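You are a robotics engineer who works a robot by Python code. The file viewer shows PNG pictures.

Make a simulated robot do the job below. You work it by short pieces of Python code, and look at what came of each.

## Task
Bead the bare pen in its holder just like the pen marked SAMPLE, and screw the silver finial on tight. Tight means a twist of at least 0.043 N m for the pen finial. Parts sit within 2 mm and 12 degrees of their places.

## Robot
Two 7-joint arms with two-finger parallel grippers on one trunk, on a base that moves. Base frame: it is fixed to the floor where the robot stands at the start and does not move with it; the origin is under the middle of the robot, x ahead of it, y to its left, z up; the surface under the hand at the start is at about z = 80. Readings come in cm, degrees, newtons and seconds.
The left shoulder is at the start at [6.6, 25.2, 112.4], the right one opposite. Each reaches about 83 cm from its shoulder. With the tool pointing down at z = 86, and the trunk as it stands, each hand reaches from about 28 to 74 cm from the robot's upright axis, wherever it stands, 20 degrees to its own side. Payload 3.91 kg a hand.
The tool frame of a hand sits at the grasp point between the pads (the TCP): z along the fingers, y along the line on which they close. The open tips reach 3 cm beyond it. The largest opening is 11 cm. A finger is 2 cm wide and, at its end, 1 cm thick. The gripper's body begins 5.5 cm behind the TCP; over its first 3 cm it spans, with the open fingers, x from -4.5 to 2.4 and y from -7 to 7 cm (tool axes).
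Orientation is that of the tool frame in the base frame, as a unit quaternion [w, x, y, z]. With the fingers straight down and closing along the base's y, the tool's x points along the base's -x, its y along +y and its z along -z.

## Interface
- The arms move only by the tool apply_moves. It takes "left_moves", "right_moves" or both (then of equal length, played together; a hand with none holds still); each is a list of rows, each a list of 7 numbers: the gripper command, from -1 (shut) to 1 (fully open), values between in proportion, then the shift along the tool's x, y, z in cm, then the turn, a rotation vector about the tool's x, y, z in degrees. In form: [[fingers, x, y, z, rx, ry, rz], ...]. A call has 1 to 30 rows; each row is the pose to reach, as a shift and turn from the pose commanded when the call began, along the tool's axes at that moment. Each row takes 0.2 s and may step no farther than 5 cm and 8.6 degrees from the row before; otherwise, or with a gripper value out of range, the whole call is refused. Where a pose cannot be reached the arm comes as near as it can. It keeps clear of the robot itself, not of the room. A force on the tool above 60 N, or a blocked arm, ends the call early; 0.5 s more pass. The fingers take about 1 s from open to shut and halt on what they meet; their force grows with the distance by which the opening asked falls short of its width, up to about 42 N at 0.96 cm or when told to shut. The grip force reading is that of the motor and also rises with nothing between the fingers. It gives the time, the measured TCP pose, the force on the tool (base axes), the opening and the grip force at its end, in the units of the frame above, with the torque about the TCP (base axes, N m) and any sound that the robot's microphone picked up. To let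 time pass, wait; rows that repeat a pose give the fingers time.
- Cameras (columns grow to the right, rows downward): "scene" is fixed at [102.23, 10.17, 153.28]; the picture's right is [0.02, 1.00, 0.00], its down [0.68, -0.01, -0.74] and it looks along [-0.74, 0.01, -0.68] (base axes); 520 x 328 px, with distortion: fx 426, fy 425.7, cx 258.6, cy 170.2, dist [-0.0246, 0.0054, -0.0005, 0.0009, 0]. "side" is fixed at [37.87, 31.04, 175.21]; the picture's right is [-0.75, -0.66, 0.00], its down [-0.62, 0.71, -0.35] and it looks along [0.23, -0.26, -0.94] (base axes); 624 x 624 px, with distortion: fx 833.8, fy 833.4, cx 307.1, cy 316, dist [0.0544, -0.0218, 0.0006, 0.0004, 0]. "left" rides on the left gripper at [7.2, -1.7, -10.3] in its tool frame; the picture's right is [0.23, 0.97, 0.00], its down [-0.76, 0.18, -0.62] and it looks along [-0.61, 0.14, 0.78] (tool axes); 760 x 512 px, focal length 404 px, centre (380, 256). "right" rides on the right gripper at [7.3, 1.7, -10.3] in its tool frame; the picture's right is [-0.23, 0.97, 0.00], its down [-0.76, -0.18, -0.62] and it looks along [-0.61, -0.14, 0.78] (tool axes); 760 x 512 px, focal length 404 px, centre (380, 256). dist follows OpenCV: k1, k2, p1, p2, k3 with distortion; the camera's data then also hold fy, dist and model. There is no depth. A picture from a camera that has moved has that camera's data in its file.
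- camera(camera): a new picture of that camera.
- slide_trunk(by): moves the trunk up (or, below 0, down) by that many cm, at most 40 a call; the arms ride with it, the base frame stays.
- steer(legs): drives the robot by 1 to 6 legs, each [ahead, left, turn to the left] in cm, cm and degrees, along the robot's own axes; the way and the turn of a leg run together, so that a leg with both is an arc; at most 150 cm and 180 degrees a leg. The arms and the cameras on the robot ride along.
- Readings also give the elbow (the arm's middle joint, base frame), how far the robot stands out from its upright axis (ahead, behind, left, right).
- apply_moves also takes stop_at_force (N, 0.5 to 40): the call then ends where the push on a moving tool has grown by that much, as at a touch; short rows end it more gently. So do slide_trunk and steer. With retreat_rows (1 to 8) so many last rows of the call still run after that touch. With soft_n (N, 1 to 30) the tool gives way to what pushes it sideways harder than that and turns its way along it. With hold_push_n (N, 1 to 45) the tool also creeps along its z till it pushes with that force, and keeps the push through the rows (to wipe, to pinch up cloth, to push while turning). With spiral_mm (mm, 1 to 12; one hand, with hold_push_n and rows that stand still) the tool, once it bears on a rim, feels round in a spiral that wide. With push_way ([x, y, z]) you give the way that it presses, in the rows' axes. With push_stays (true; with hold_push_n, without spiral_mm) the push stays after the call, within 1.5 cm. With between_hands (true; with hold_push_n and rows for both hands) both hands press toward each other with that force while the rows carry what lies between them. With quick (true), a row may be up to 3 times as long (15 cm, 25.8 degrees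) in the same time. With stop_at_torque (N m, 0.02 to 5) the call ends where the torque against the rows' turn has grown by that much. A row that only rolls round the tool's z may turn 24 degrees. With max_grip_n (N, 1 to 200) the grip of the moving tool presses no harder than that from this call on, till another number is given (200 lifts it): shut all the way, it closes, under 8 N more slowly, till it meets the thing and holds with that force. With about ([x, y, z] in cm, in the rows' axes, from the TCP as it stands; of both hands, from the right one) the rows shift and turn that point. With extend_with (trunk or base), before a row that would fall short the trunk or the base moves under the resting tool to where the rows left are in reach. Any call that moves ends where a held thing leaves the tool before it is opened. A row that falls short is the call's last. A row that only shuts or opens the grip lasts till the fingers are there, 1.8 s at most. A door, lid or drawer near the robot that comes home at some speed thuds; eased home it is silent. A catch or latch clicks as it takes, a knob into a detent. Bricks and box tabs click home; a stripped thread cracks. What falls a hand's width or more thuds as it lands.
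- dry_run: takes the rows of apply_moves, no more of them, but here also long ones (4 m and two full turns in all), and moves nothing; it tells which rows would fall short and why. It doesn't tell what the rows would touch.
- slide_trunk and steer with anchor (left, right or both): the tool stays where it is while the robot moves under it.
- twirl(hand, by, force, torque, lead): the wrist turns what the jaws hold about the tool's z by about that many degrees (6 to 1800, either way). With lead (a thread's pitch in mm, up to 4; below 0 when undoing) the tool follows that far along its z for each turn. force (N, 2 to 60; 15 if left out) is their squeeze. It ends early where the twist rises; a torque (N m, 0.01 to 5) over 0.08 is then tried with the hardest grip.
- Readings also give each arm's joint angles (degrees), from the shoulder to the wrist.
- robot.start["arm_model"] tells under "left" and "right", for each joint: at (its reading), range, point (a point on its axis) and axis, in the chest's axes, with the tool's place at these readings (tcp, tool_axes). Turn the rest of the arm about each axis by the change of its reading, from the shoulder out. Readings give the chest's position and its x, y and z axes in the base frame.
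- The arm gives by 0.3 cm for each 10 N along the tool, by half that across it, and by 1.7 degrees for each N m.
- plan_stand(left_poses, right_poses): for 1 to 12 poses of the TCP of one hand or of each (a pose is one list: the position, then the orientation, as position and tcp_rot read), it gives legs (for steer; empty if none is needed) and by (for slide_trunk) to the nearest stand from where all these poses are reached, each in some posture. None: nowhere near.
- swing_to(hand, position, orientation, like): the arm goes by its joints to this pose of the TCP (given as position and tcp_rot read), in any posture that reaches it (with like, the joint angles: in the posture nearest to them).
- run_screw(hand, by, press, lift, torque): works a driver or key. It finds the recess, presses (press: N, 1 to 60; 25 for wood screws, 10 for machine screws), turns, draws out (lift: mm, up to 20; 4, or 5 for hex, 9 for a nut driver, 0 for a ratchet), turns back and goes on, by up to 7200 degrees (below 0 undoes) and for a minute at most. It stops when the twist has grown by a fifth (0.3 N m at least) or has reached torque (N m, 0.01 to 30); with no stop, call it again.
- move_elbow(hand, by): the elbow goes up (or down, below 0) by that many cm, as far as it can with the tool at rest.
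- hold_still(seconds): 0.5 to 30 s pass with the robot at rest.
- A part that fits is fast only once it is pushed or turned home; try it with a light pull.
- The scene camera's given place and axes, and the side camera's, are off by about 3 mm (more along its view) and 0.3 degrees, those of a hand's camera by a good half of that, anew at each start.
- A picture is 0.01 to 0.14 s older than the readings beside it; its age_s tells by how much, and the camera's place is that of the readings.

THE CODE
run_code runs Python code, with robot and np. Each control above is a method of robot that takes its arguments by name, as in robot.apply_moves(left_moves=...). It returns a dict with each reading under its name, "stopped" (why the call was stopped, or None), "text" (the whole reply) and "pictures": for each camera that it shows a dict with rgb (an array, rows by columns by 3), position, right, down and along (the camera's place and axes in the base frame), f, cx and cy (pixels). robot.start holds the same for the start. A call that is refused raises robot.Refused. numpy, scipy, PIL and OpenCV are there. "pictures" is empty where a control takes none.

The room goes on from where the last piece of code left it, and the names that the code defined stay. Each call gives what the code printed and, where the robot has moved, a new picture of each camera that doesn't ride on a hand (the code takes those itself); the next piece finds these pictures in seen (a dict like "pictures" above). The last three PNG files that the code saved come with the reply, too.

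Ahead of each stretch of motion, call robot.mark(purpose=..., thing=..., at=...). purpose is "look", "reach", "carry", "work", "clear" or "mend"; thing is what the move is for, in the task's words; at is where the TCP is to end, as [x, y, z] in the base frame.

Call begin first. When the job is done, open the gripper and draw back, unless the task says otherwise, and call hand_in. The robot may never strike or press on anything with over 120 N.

Request:
begin()

```text
The code runs in /workdir/runs/start0.
time_s: 0.0
left_position: [28.1, 10.35, 117.24]
left_tcp_rot: [0.002, 0.0, 1.0, 0.0]
left_contact_force: [-0.1, 0.1, -0.6]
left_torque: [0.03, 0.02, 0.01]
left_gripper_width: 10.99
left_gripper_force: 0.0
left_joint angles: [148.1, 31.2, -70.9, 124.4, 131.7, -101.1, 102.0]
left_elbow: [32.14, 40.29, 128.4]
right_position: [39.94, -16.54, 113.24]
right_tcp_rot: [0.0, 0.0, 1.0, 0.001]
right_contact_force: [0.0, 0.6, -1.5]
right_torque: [-0.01, 0.02, 0.0]
right_gripper_width: 10.99
right_gripper_force: 0.0
right_joint angles: [127.0, 37.6, -63.7, 114.6, -68.4, 115.2, -96.4]
right_elbow: [34.15, -43.33, 118.5]
trunk travel left (down, up): [-38.8, 12.6]
robot x, y, heading: [-0.21, 0.19, 0.2]
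stands out: [44.8, 29.5, 47.0, 50.8]
chest position: [4.96, -0.02, 113.35]
chest axes: [[0.8838, 0.0, -0.4678], [0.0, 1.0, 0.0], [0.4678, 0.0, 0.8838]]
at 0 s; pictures: scene, side
```

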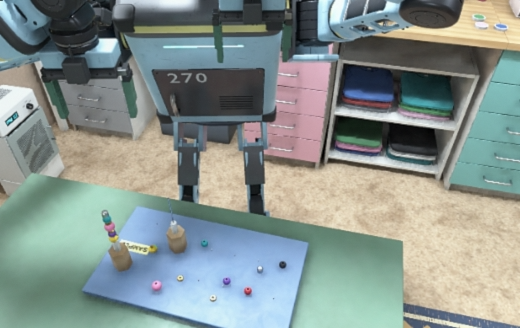

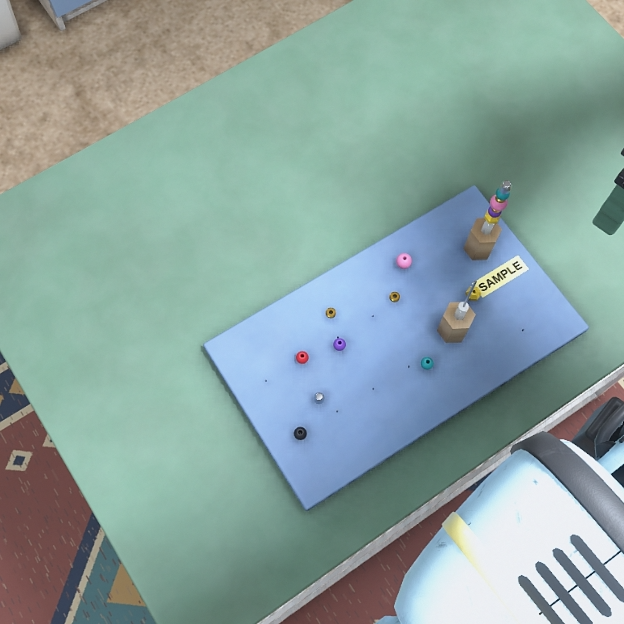

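```python
from PIL import Image
import cv2, time
print(robot.start.keys())
P=robot.start['pictures']
for k,v in P.items():
    print(k,{a:b for a,b in v.items() if a!='rgb'})
def crop(p,box,s,name):
    im=Image.fromarray(p['rgb'] if isinstance(p,dict) else p).crop(box)
    im=im.resize((im.width*s,im.height*s),Image.BICUBIC); im.save(name)
crop(P['scene'],(80,195,320,325),5,'a.png')
crop(P['side'],(380,160,560,380),5,'b.png')
r=robot.camera(camera='left'); print(r.keys()); L=r['pictures']['left']
r=robot.camera(camera='right'); Rr=r['pictures']['right']
Image.fromarray(np.vstack([L['rgb'],Rr['rgb']])).save('c.png')
print(robot.start['arm_model'])
```

```text
dict_keys(['stopped', 'text', 'time_s', 'left_position', 'left_tcp_rot', 'left_contact_force', 'left_torque', 'left_gripper_width', 'left_gripper_force', 'left_joint angles', 'left_elbow', 'right_position', 'right_tcp_rot', 'right_contact_force', 'right_torque', 'right_gripper_width', 'right_gripper_force', 'right_joint angles', 'right_elbow', 'trunk travel left (down, up)', 'robot x, y, heading', 'stands out', 'chest position', 'chest axes', 'pictures', 'arm_model'])
scene {'position': array([102.23,  10.17, 153.28]), 'right': array([0.0172, 0.9999, 0.    ]), 'down': array([ 0.6768, -0.0116, -0.7361]), 'along': array([-0.736 ,  0.0127, -0.6769]), 'f': 426.0, 'cx': 258.6, 'cy': 170.2, 'fy': 425.7, 'dist': array([-0.0246,  0.0054, -0.0005,  0.0009,  0.    ]), 'model': 'radial', 'age_s': 0.135}
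right {'position': array([ 32.61, -14.9 , 123.69]), 'right': array([2.264e-01, 9.740e-01, 2.000e-04]), 'down': array([ 0.7621, -0.1773,  0.6227]), 'along': array([ 0.6065, -0.1408, -0.7825]), 'f': 404.0, 'cx': 380.0, 'cy': 256.0, 'age_s': 0.112}
left {'position': array([ 20.66,   8.6 , 127.46]), 'right': array([-0.2286,  0.9735, -0.0026]), 'down': array([0.7597, 0.18  , 0.6249]), 'along': array([ 0.6088,  0.1409, -0.7807]), 'f': 404.0, 'cx': 380.0, 'cy': 256.0, 'age_s': 0.122}
side {'position': array([ 37.87,  31.04, 175.21]), 'right': array([-0.7528, -0.6582,  0.    ]), 'down': array([-0.6164,  0.7051, -0.3505]), 'along': array([ 0.2307, -0.2639, -0.9365]), 'f': 833.8, 'cx': 307.1, 'cy': 316.0, 'fy': 833.4, 'dist': array([ 0.0544, -0.0218,  0.0006,  0.0004,  0.    ]), 'model': 'radial', 'age_s': 0.119}
dict_keys(['stopped', 'text', 'taken', 'pictures'])
{'left': {'at': [148.09, 31.21, -70.92, 124.36, 131.68, -101.08, 102.01], 'range': [[-66.0, 170.0], [-23.0, 147.0], [-147.0, 147.0], [2.0, 144.0], [-164.0, 164.0], [-115.0, 115.0], [-172.0, 172.0]], 'point': [[2.0, 18.2, 0.0], [2.0, 25.2, 0.0], [6.51, 30.37, 7.25], [16.99, 40.02, 25.93], [15.42, 30.5, 29.47], [9.77, 10.45, 31.06], [12.35, 10.44, 26.2]], 'axis': [[0.0, -1.0, 0.0], [-0.8489, 0.0, 0.5285], [-0.452, -0.5182, -0.726], [0.8918, -0.2795, -0.3557], [0.2705, 0.9597, -0.0761], [-0.8639, 0.207, -0.4592], [-0.469, 0.0019, 0.8832]], 'slides': [False, False, False, False, False, False, False], 'tcp': [18.68, 10.42, 14.28], 'tool_axes': [[-0.8832, -0.0011, -0.469], [-0.0001, 1.0, -0.0022], [0.469, -0.0019, -0.8832]]}, 'right': {'at': [127.04, 37.64, -63.65, 114.62, -68.41, 115.16, -96.43], 'range': [[-66.0, 170.0], [-23.0, 147.0], [-147.0, 147.0], [2.0, 144.0], [-164.0, 164.0], [-115.0, 115.0], [-172.0, 172.0]], 'point':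 [[2.0, -18.2, 0.0], [2.0, -25.2, 0.0], [8.31, -31.3, 4.76], [23.54, -43.4, 17.93], [24.4, -35.33, 24.24], [22.12, -16.54, 33.08], [24.7, -16.54, 28.22]], 'axis': [[0.0, -1.0, 0.0], [0.6024, 0.0, -0.7982], [0.632, -0.6107, 0.477], [-0.7562, -0.3514, 0.552], [-0.1092, 0.8995, 0.423], [-0.8781, 0.1121, -0.4651], [0.468, -0.0002, -0.8837]], 'slides': [False, False, False, False, False, False, False], 'tcp': [31.02, -16.55, 16.29], 'tool_axes': [[-0.8837, 0.0001, -0.468], [0.0002, 1.0, -0.0002], [0.468, -0.0002, -0.8837]]}}
at 0 s; pictures: a.png, b.png, c.png
```

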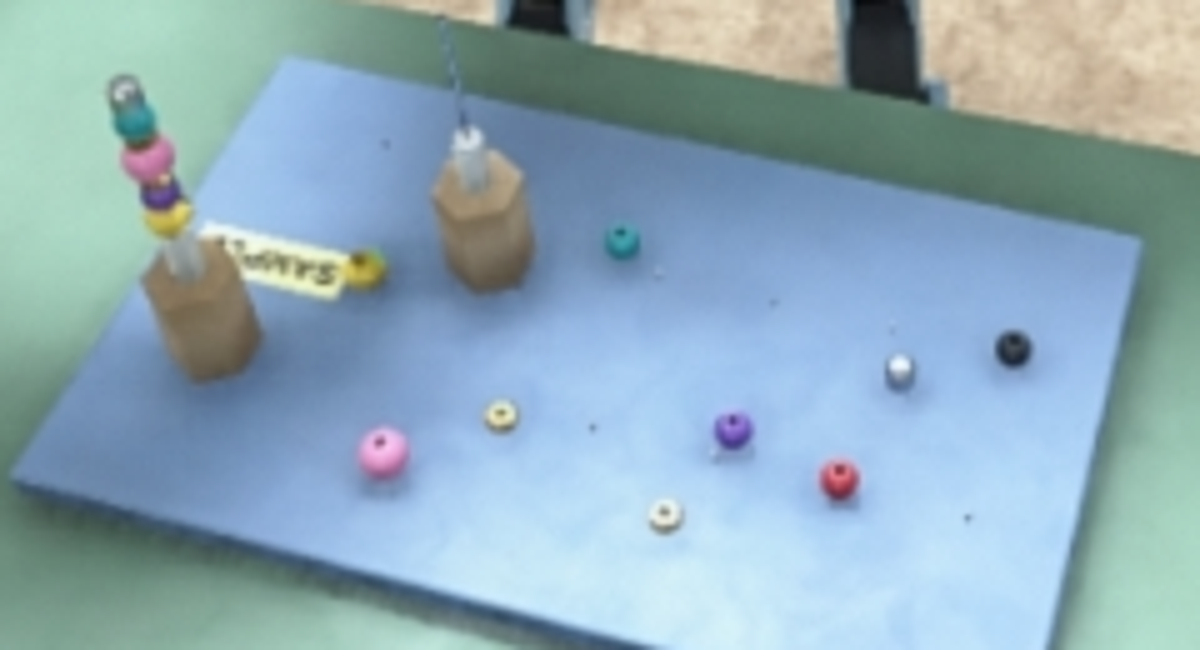

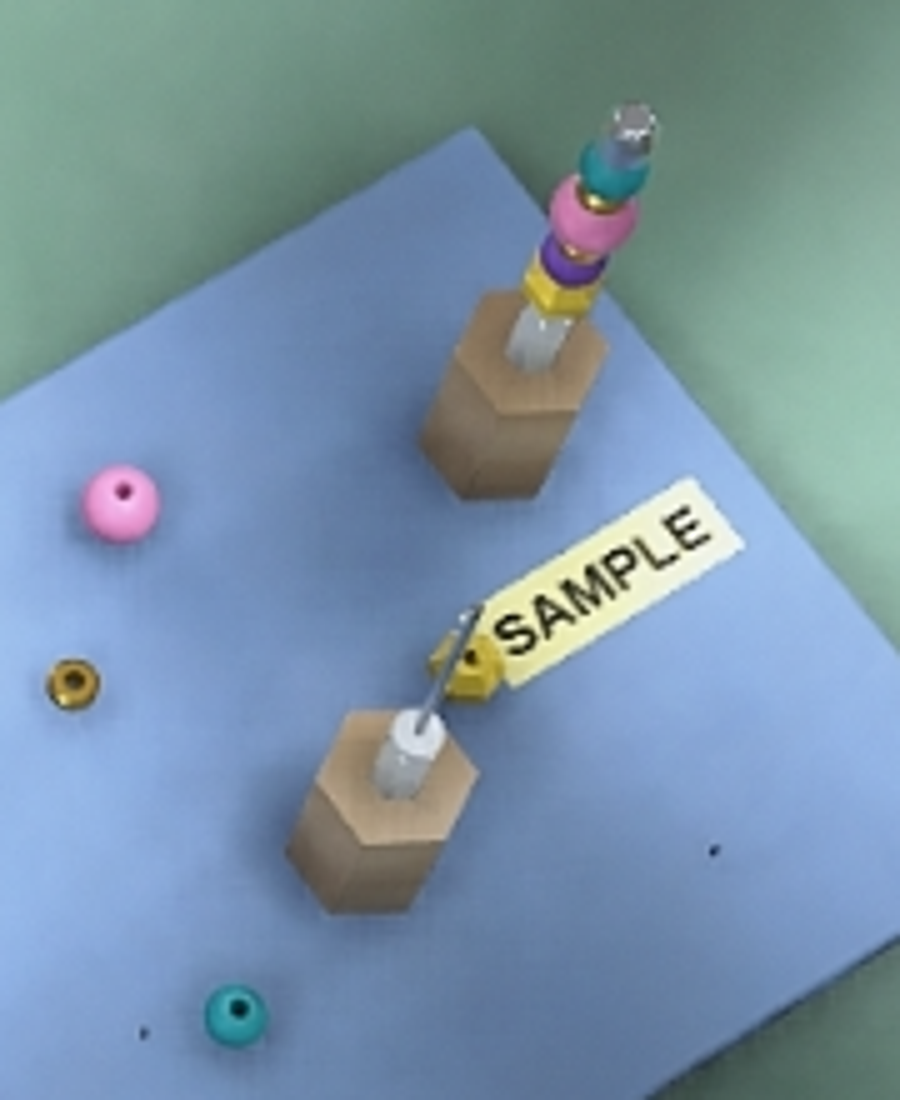

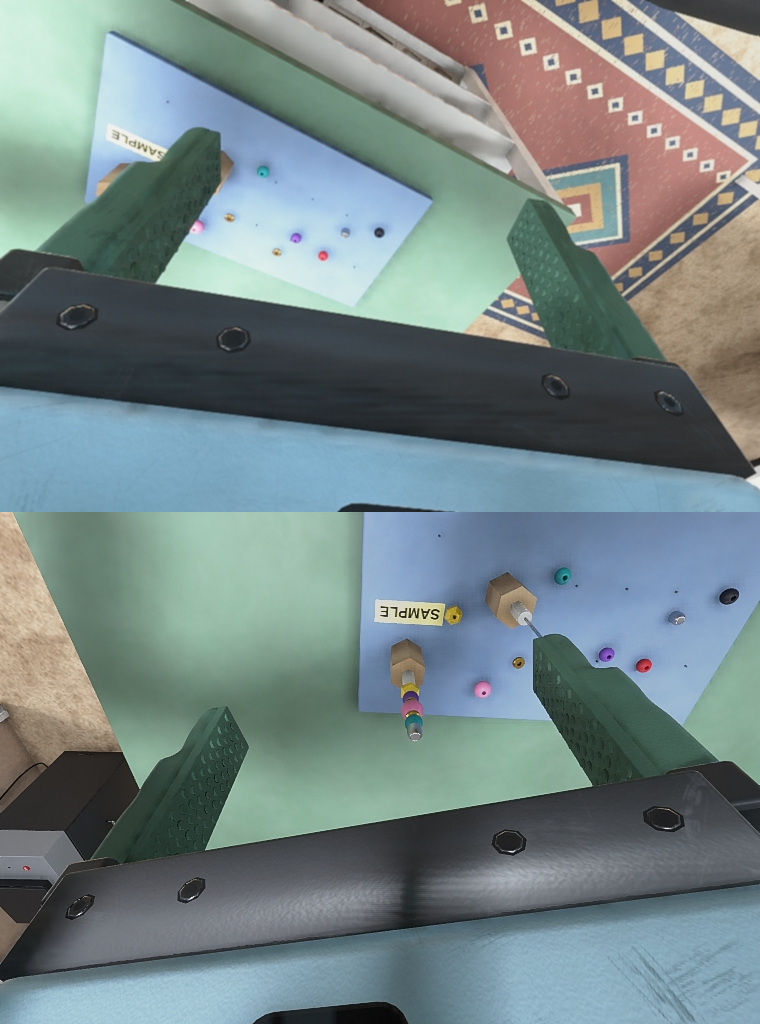

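```python
def avgcam(c,n=6):
    ps=[robot.camera(camera=c)['pictures'][c] for i in range(n)]
    p=dict(ps[0]); p['rgb']=np.clip(np.mean([q['rgb'].astype(float) for q in ps],0)+.5,0,255).astype(np.uint8)
    return p
C0={c:avgcam(c) for c in ['scene','side','left','right']}
def cr(p,box,s):
    im=Image.fromarray(p['rgb'] if isinstance(p,dict) else p).crop(box)
    return im.resize((im.width*s,im.height*s),Image.BICUBIC)
def hcat(ims,name):
    W=sum(i.width for i in ims);H=max(i.height for i in ims)
    o=Image.new('RGB',(W,H));x=0
    for i in ims:o.paste(i,(x,0));x+=i.width
    o.save(name)
hcat([cr(C0['scene'],(95,203,140,275),12),cr(C0['side'],(470,175,525,250),11),cr(C0['right'],(385,125,435,240),8)],'a.png')
crop(C0['right'],(360,30,760,240),4,'b.png')
crop(C0['side'],(250,240,450,450),5,'c.png')
```

```text
at 0 s; pictures: a.png, b.png, c.png
```

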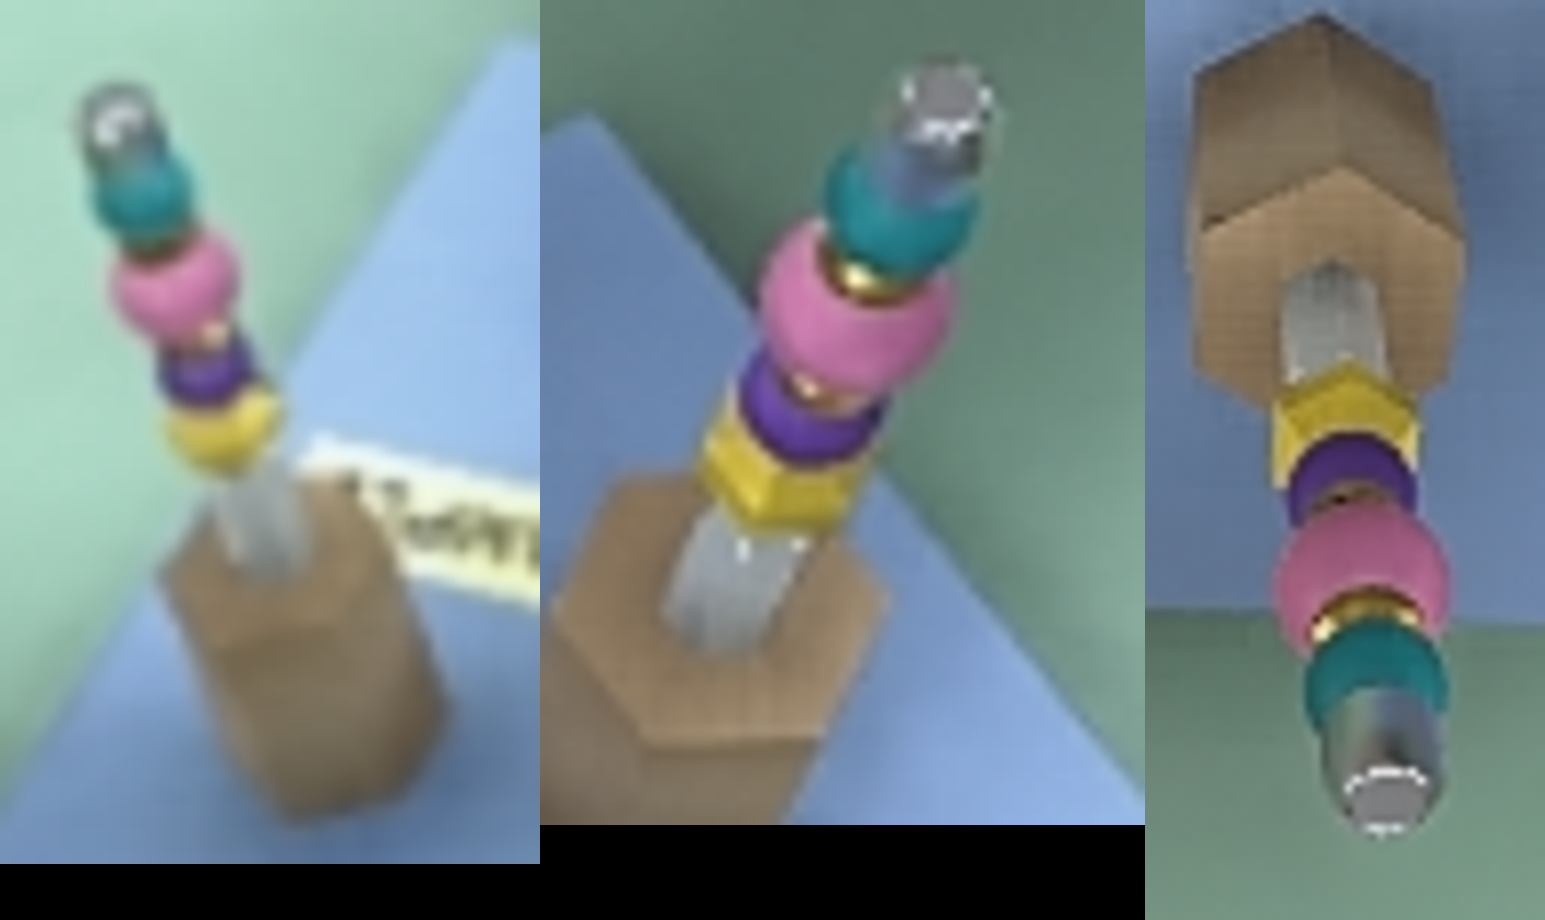

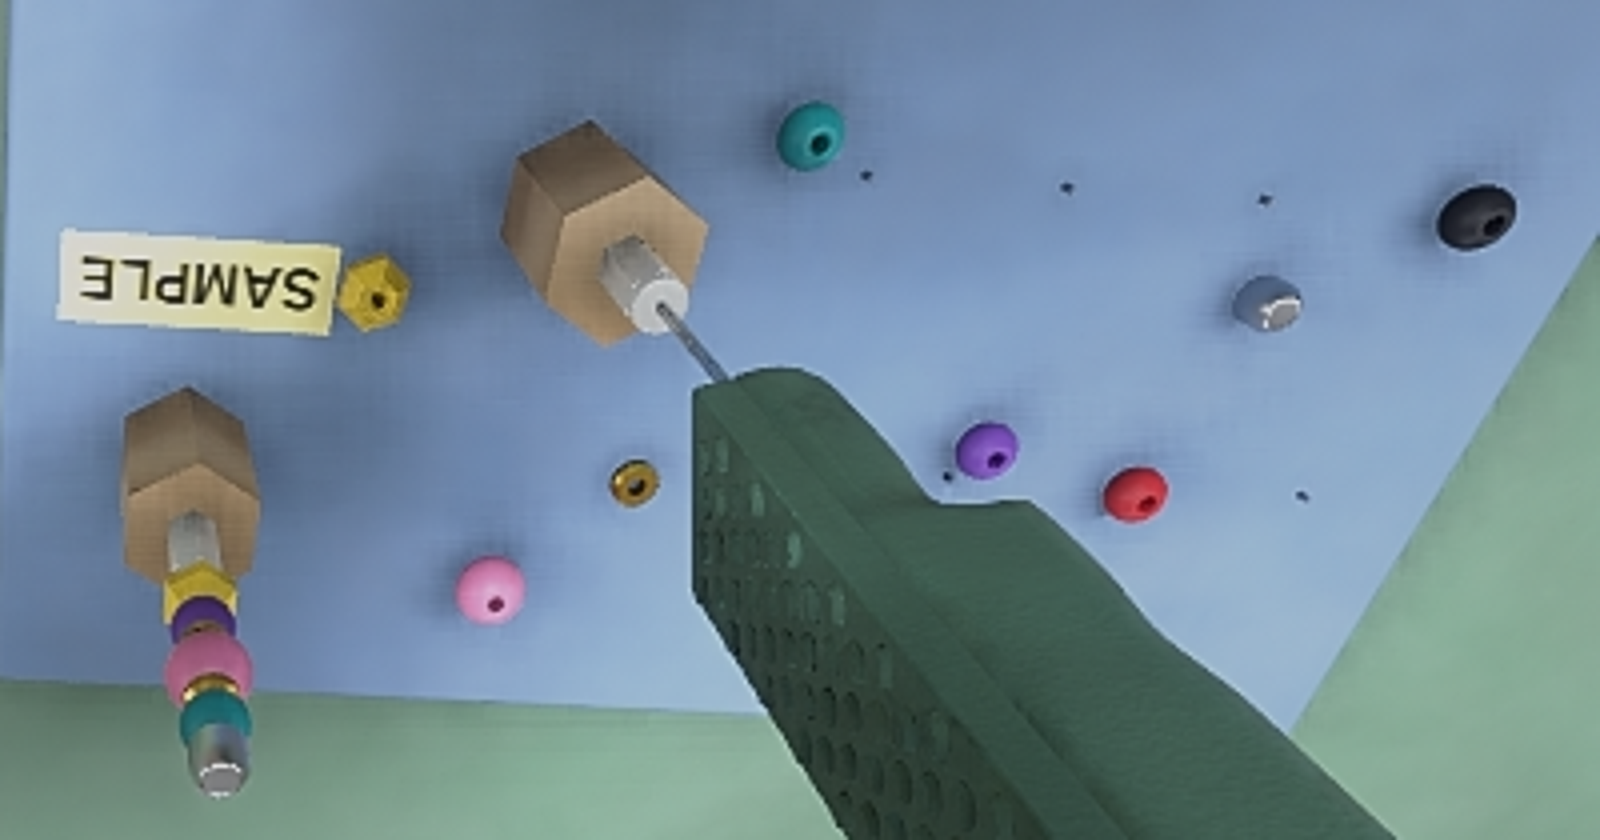

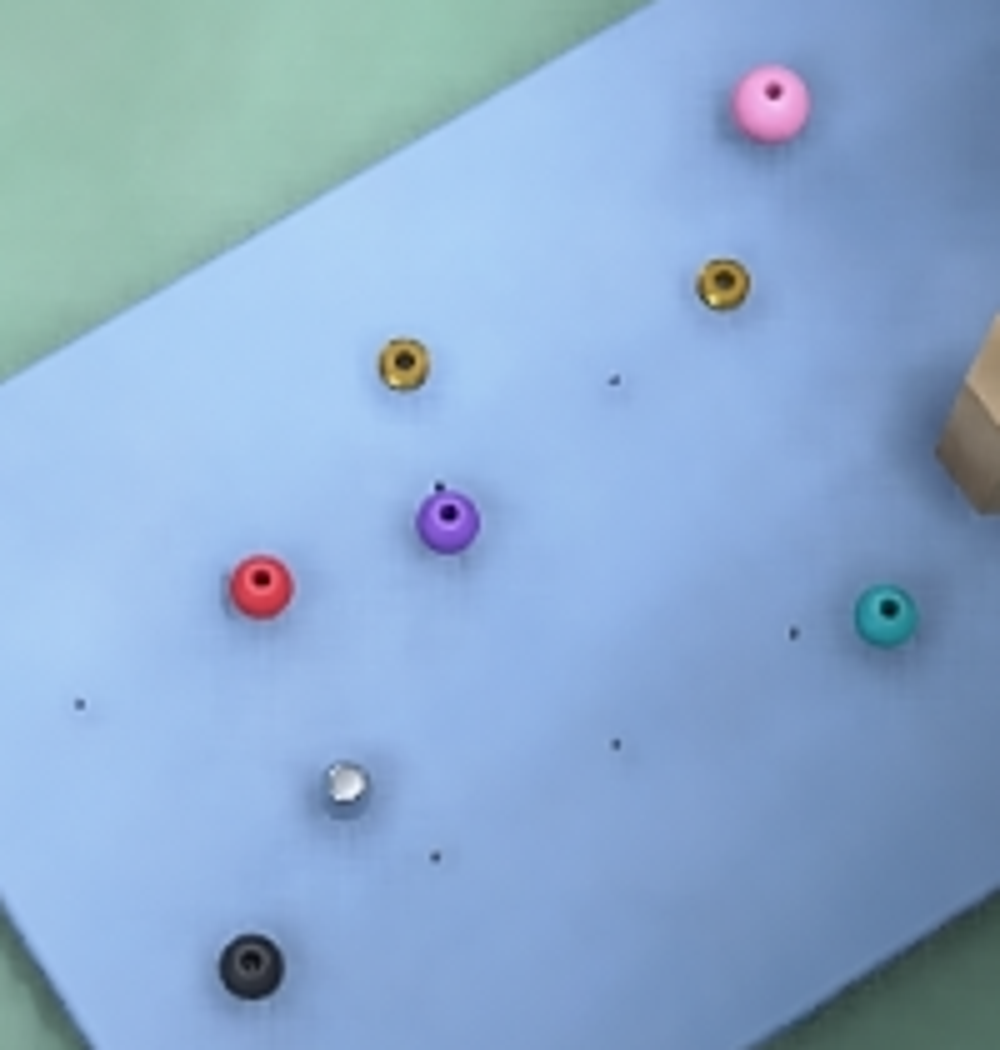

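```python
crop(C0['left'],(80,20,440,320),4,'a.png')
crop(C0['scene'],(75,195,315,328),6,'b.png')
hcat([cr(C0['scene'],(155,188,200,260),12),cr(C0['side'],(430,270,500,350),11)],'c.png')
```

```text
at 0 s; pictures: a.png, b.png, c.png
```

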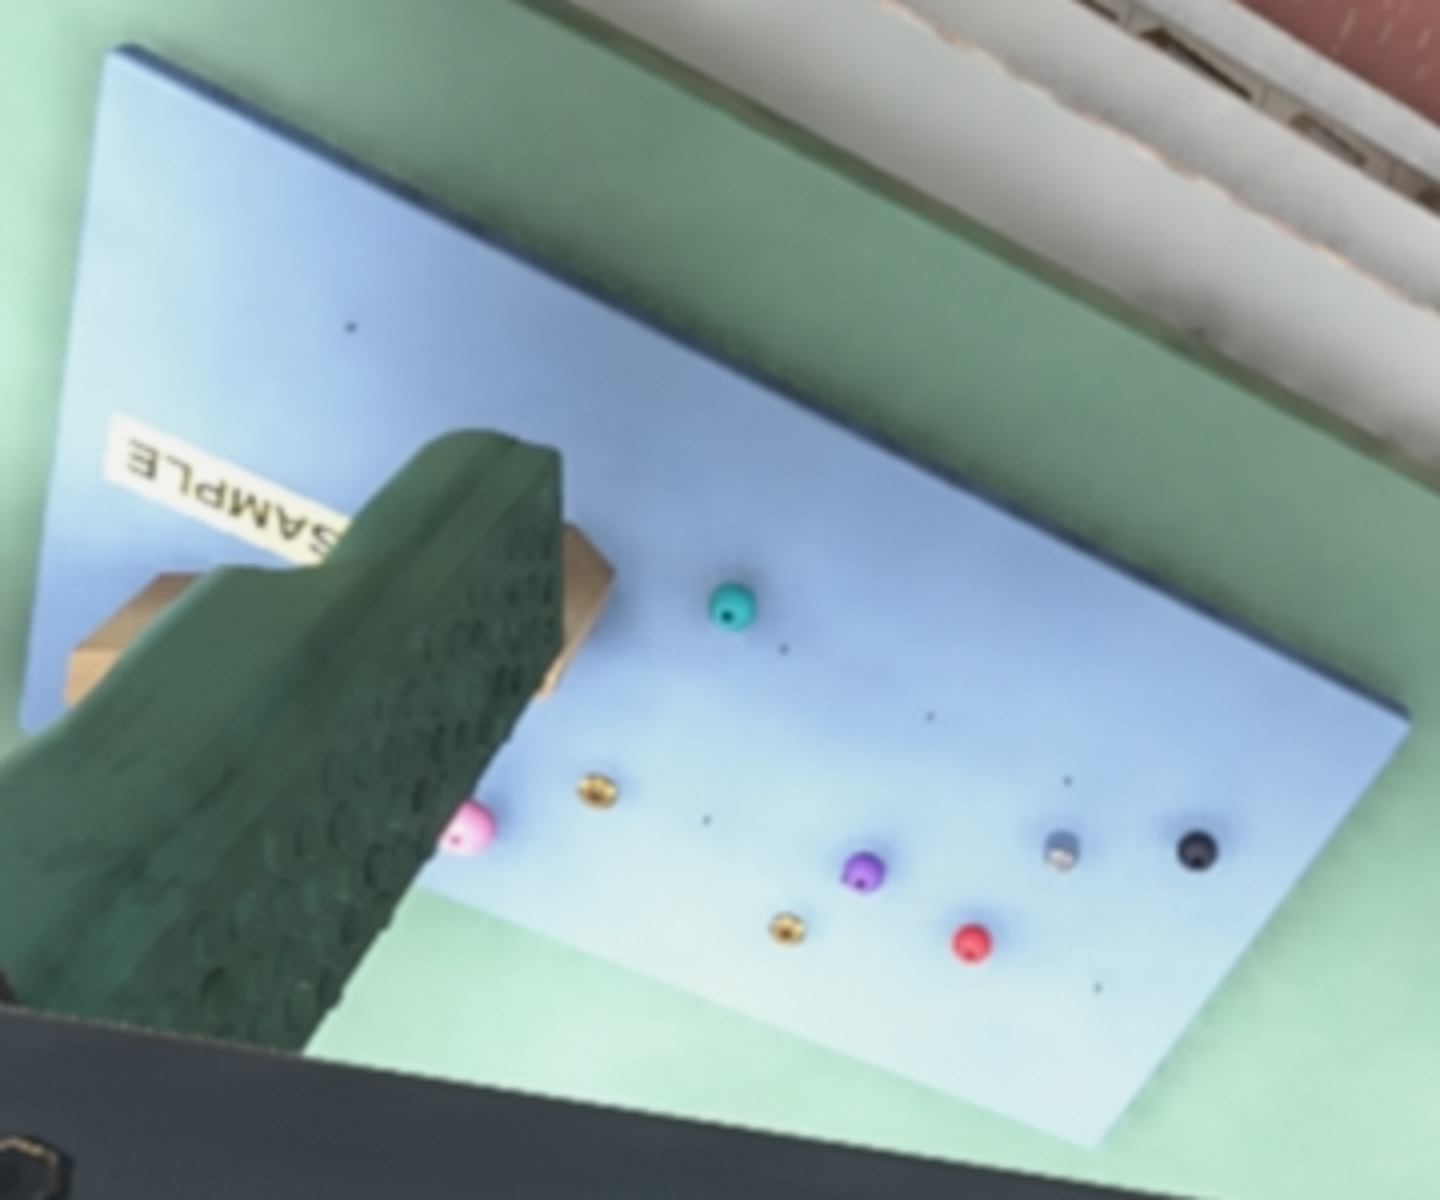

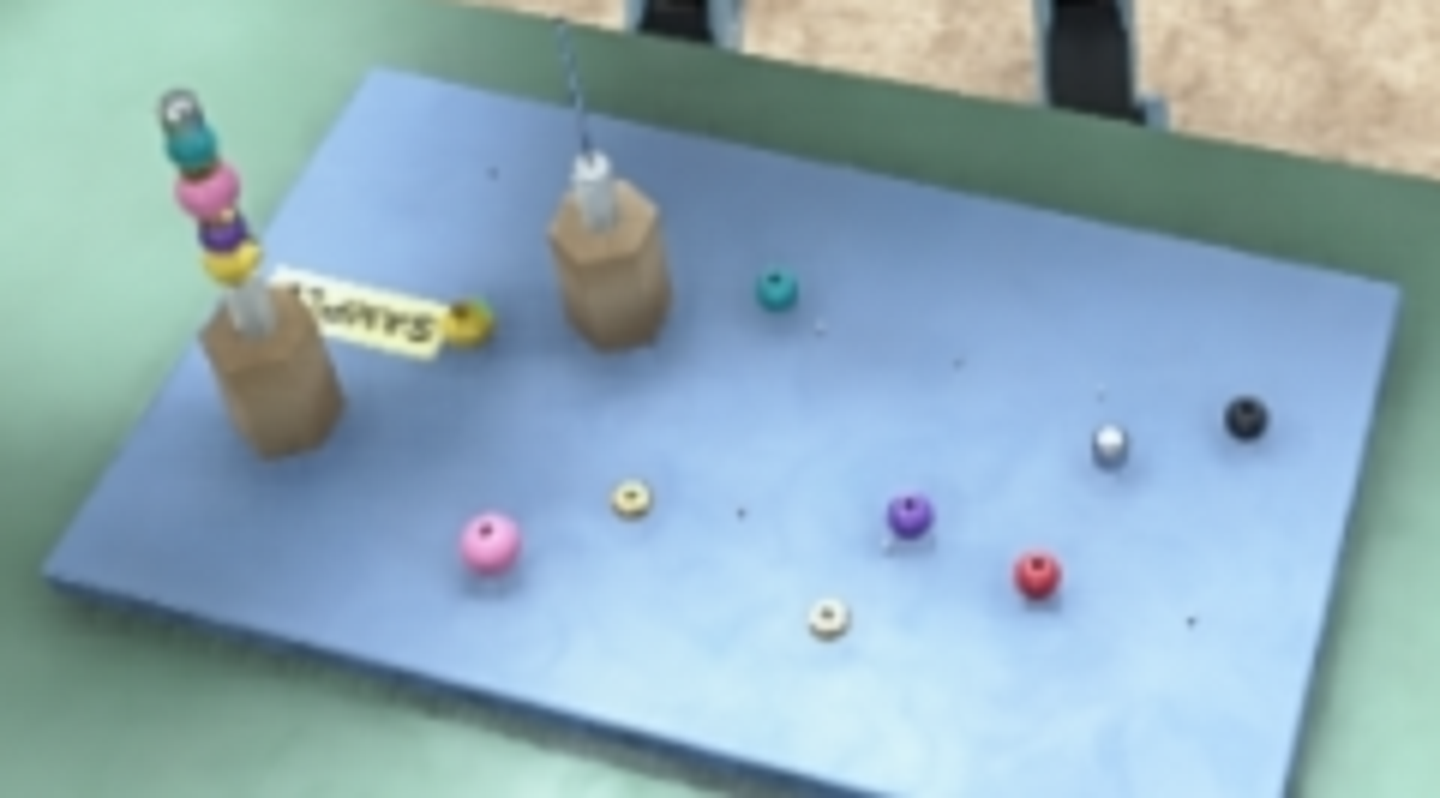

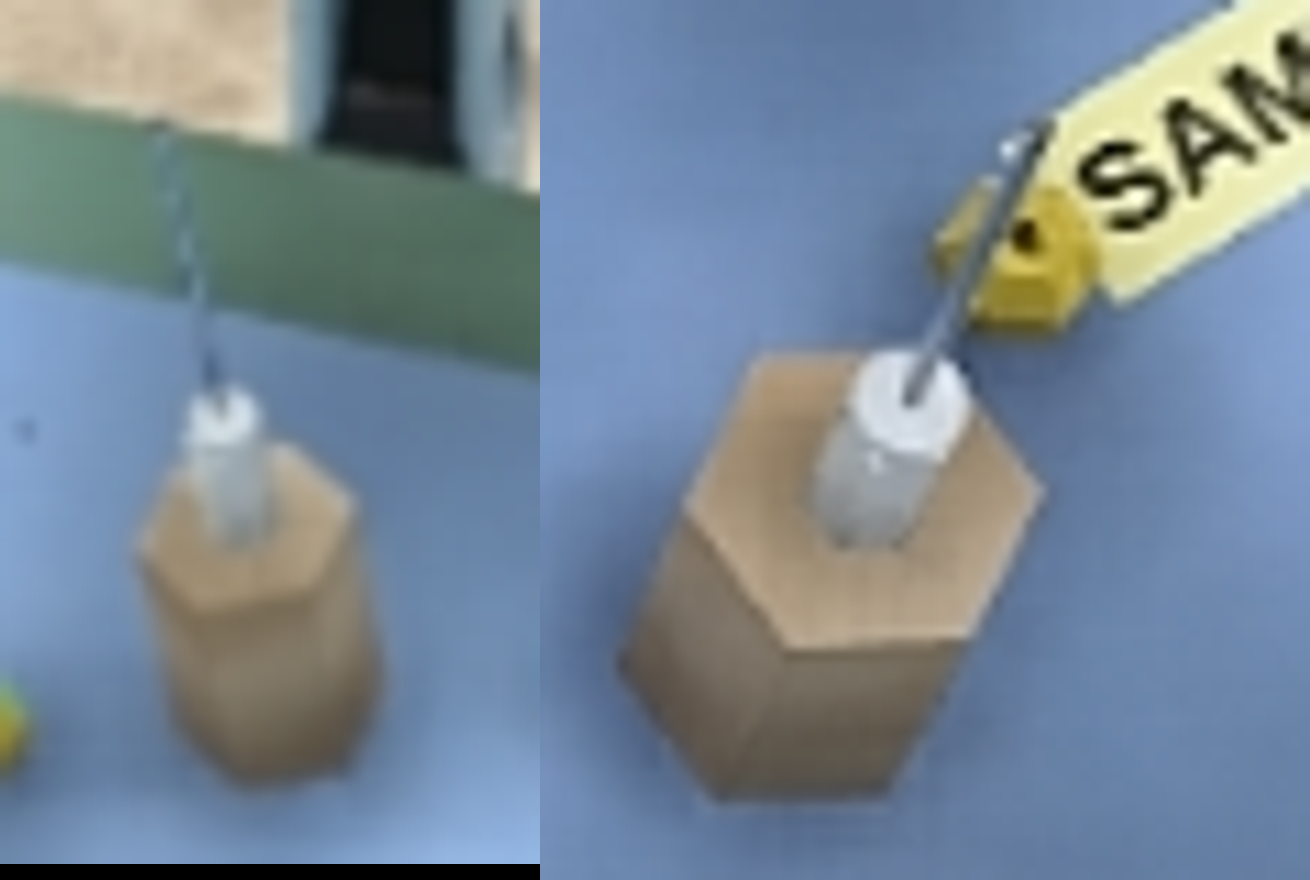

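```python
from scipy.spatial.transform import Rotation as Rot
from scipy.optimize import least_squares
np.set_printoptions(precision=3,suppress=True,linewidth=160)
def camR(p):
    M=np.array([p['right'],p['down'],p['along']],float).T
    u,s,vt=np.linalg.svd(M); return u@vt
def proj(p,X,d=np.zeros(6)):
    R=camR(p); pos=np.array(p['position'])+R@d[:3]; R=R@Rot.from_rotvec(np.radians(d[3:6])).as_matrix()
    q=(np.atleast_2d(X)-pos)@R
    x=q[:,0]/q[:,2]; y=q[:,1]/q[:,2]
    if 'dist' in p:
        k1,k2,p1,p2,k3=p['dist']; r2=x*x+y*y; f=1+k1*r2+k2*r2**2+k3*r2**3
        x,y=x*f+2*p1*x*y+p2*(r2+2*x*x), y*f+p1*(r2+2*y*y)+2*p2*x*y
    o=np.stack([p['f']*x+p['cx'],p.get('fy',p['f'])*y+p['cy']],1)
    return o if np.ndim(X)>1 else o[0]
def ray(p,uv,d=np.zeros(6)):
    R=camR(p); pos=np.array(p['position'])+R@d[:3]; R=R@Rot.from_rotvec(np.radians(d[3:6])).as_matrix()
    K=np.array([[p['f'],0,p['cx']],[0,p.get('fy',p['f']),p['cy']],[0,0,1]])
    xy=cv2.undistortPoints(np.array([[uv]],float),K,np.array(p.get('dist',np.zeros(5)),float))[0,0]
    v=R@np.array([xy[0],xy[1],1]); return pos,v/np.linalg.norm(v)
def onz(p,uv,z,d=np.zeros(6)):
    o,v=ray(p,uv,d); return o+v*(z-o[2])/v[2]
OBS=[] # (picname, point, uv, sigma)
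PIC={c+'0':(c,C0[c]) for c in C0}
def add(pn,x0,y0,s,dd,sig=0.35):
    for k,(u,v) in dd.items(): OBS.append((pn,k,np.array([x0+u/s,y0+v/s]),sig))
add('left0',80,20,4,dict(teal=(732,606),sp1=(597,791),purple=(863,872),sp2=(787,929),red=(972,943),fin=(1061,850),black=(1197,850),d1=(351,327),d2=(784,649),d3=(930,716),d4=(1067,780),d5=(707,820),d6=(1098,988),m1=(108,53),m2=(1412,726)))
add('scene0',75,195,6,dict(teal=(776,289),sp1=(631,498),purple=(910,516),sp2=(828,618),red=(1038,575),fin=(1110,446),black=(1246,417),pink=(490,544),d1=(493,173),d2=(821,327),d3=(958,362),d4=(1101,392),d5=(741,513),d6=(1191,622),m1=(372,67),m2=(1402,287),m3=(43,571)))
add('side0',250,240,5,dict(teal=(886,616),sp1=(723,284),purple=(448,522),sp2=(404,364),red=(261,587),fin=(346,790),black=(252,966),pink=(771,104),d2=(794,633),d3=(616,744),d4=(435,857),d5=(614,380),d6=(80,704),d7=(439,487)))
add('side0',380,160,5,dict(d1=(714,851),m3=(472,126),l1=(693,477),l2=(745,546),l3=(514,688)))
add('right0',360,30,4,dict(teal=(811,135),sp1=(634,483),purple=(987,451),red=(1136,494),fin=(1268,304),black=(1476,217),pink=(491,591),d2=(866,176),d3=(1067,187),d4=(1265,199),d6=(1302,496),d7=(948,477),l1=(58,319),l2=(63,229),l3=(341,246),ytop=(377,300),rodb=(661,306)))
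add('side0',430-540/11,270,11,dict(ytop=(1026,235),rodb=(911,400),rodt=(1045,125)))
add('scene0',155,188,12,dict(rodb=(223,412),rodt=(158,125)),0.5)
add('scene0',95,203,12,dict(stop=(115,112)),0.6)
add('side0',470-540/11,175,11,dict(stop=(946,92)))
add('right0',385-1145/8,125,8,dict(stop=(1386,800)))
def BA(verbose=True):
    global PT,DC
    names=sorted({o[1] for o in OBS}); cams=['scene','side','left','right']
    x0=np.concatenate([np.zeros(24)]+[PT.get(n,np.array([45,0,82.])) for n in names])
    def res(x):
        d={c:x[6*i:6*i+6] for i,c in enumerate(cams)}; pts={n:x[24+3*i:27+3*i] for i,n in enumerate(names)}
        r=[(proj(PIC[pn][1],pts[n],d[PIC[pn][0]])-uv)/s for pn,n,uv,s in OBS]
        for c in cams:
            k=1 if c in('scene','side') else 0.55
            r.append(d[c]/(k*np.array([.25,.25,.4,.25,.25,.25])))
        return np.concatenate(r)
    s=least_squares(res,x0)
    DC={c:s.x[6*i:6*i+6] for i,c in enumerate(cams)}; PT={n:s.x[24+3*i:27+3*i] for i,n in enumerate(names)}
    if verbose:
        print('rms',np.sqrt(np.mean(s.fun**2)))
        for c in cams: print(c,DC[c])
        for n in names: print(n,PT[n])
PT={}
BA()
```

```text
rms 0.3466528794050936
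scene [-0.025 -0.21   0.124  0.18   0.035  0.024]
side [ 0.093  0.051 -0.227  0.047  0.029 -0.08 ]
left [ 0.077 -0.055  0.055  0.105  0.057  0.021]
right [-0.028  0.112  0.244 -0.056 -0.056  0.052]
black [51.946 15.851 81.918]
d1 [ 40.37  -11.135  81.351]
d2 [47.702  1.374 81.419]
d3 [49.122  6.215 81.363]
d4 [50.531 11.039 81.376]
d5 [54.977 -0.744 81.329]
d6 [59.21  13.746 81.379]
d7 [56.368  4.106 81.369]
fin [53.039 11.314 81.926]
l1 [ 46.581 -18.775  81.337]
l2 [ 44.496 -18.148  81.201]
l3 [ 46.473 -11.396  81.269]
m1 [ 34.738 -16.685  81.06 ]
m2 [45.986 21.765 81.105]
m3 [ 56.676 -23.18   81.044]
pink [56.554 -8.558 82.172]
purple [55.531  4.794 81.91 ]
red [57.78   8.924 81.906]
rodb [46.699 -5.649 89.093]
rodt [46.727 -5.732 95.988]
sp1 [54.521 -4.364 81.504]
sp2 [58.994  2.328 81.522]
stop [ 50.985 -16.376  97.086]
teal [46.281 -0.192 81.916]
ytop [ 47.598 -10.796  82.496]
at 0 s; pictures: none, as the robot has not moved
```

```python
crop(C0['scene'],(0,0,330,140),5,'a.png')
crop(C0['right'],(0,0,760,512),2,'b.png')
crop(C0['left'],(0,0,760,512),2,'c.png')
```

```text
at 0 s; pictures: a.png, b.png, c.png
```

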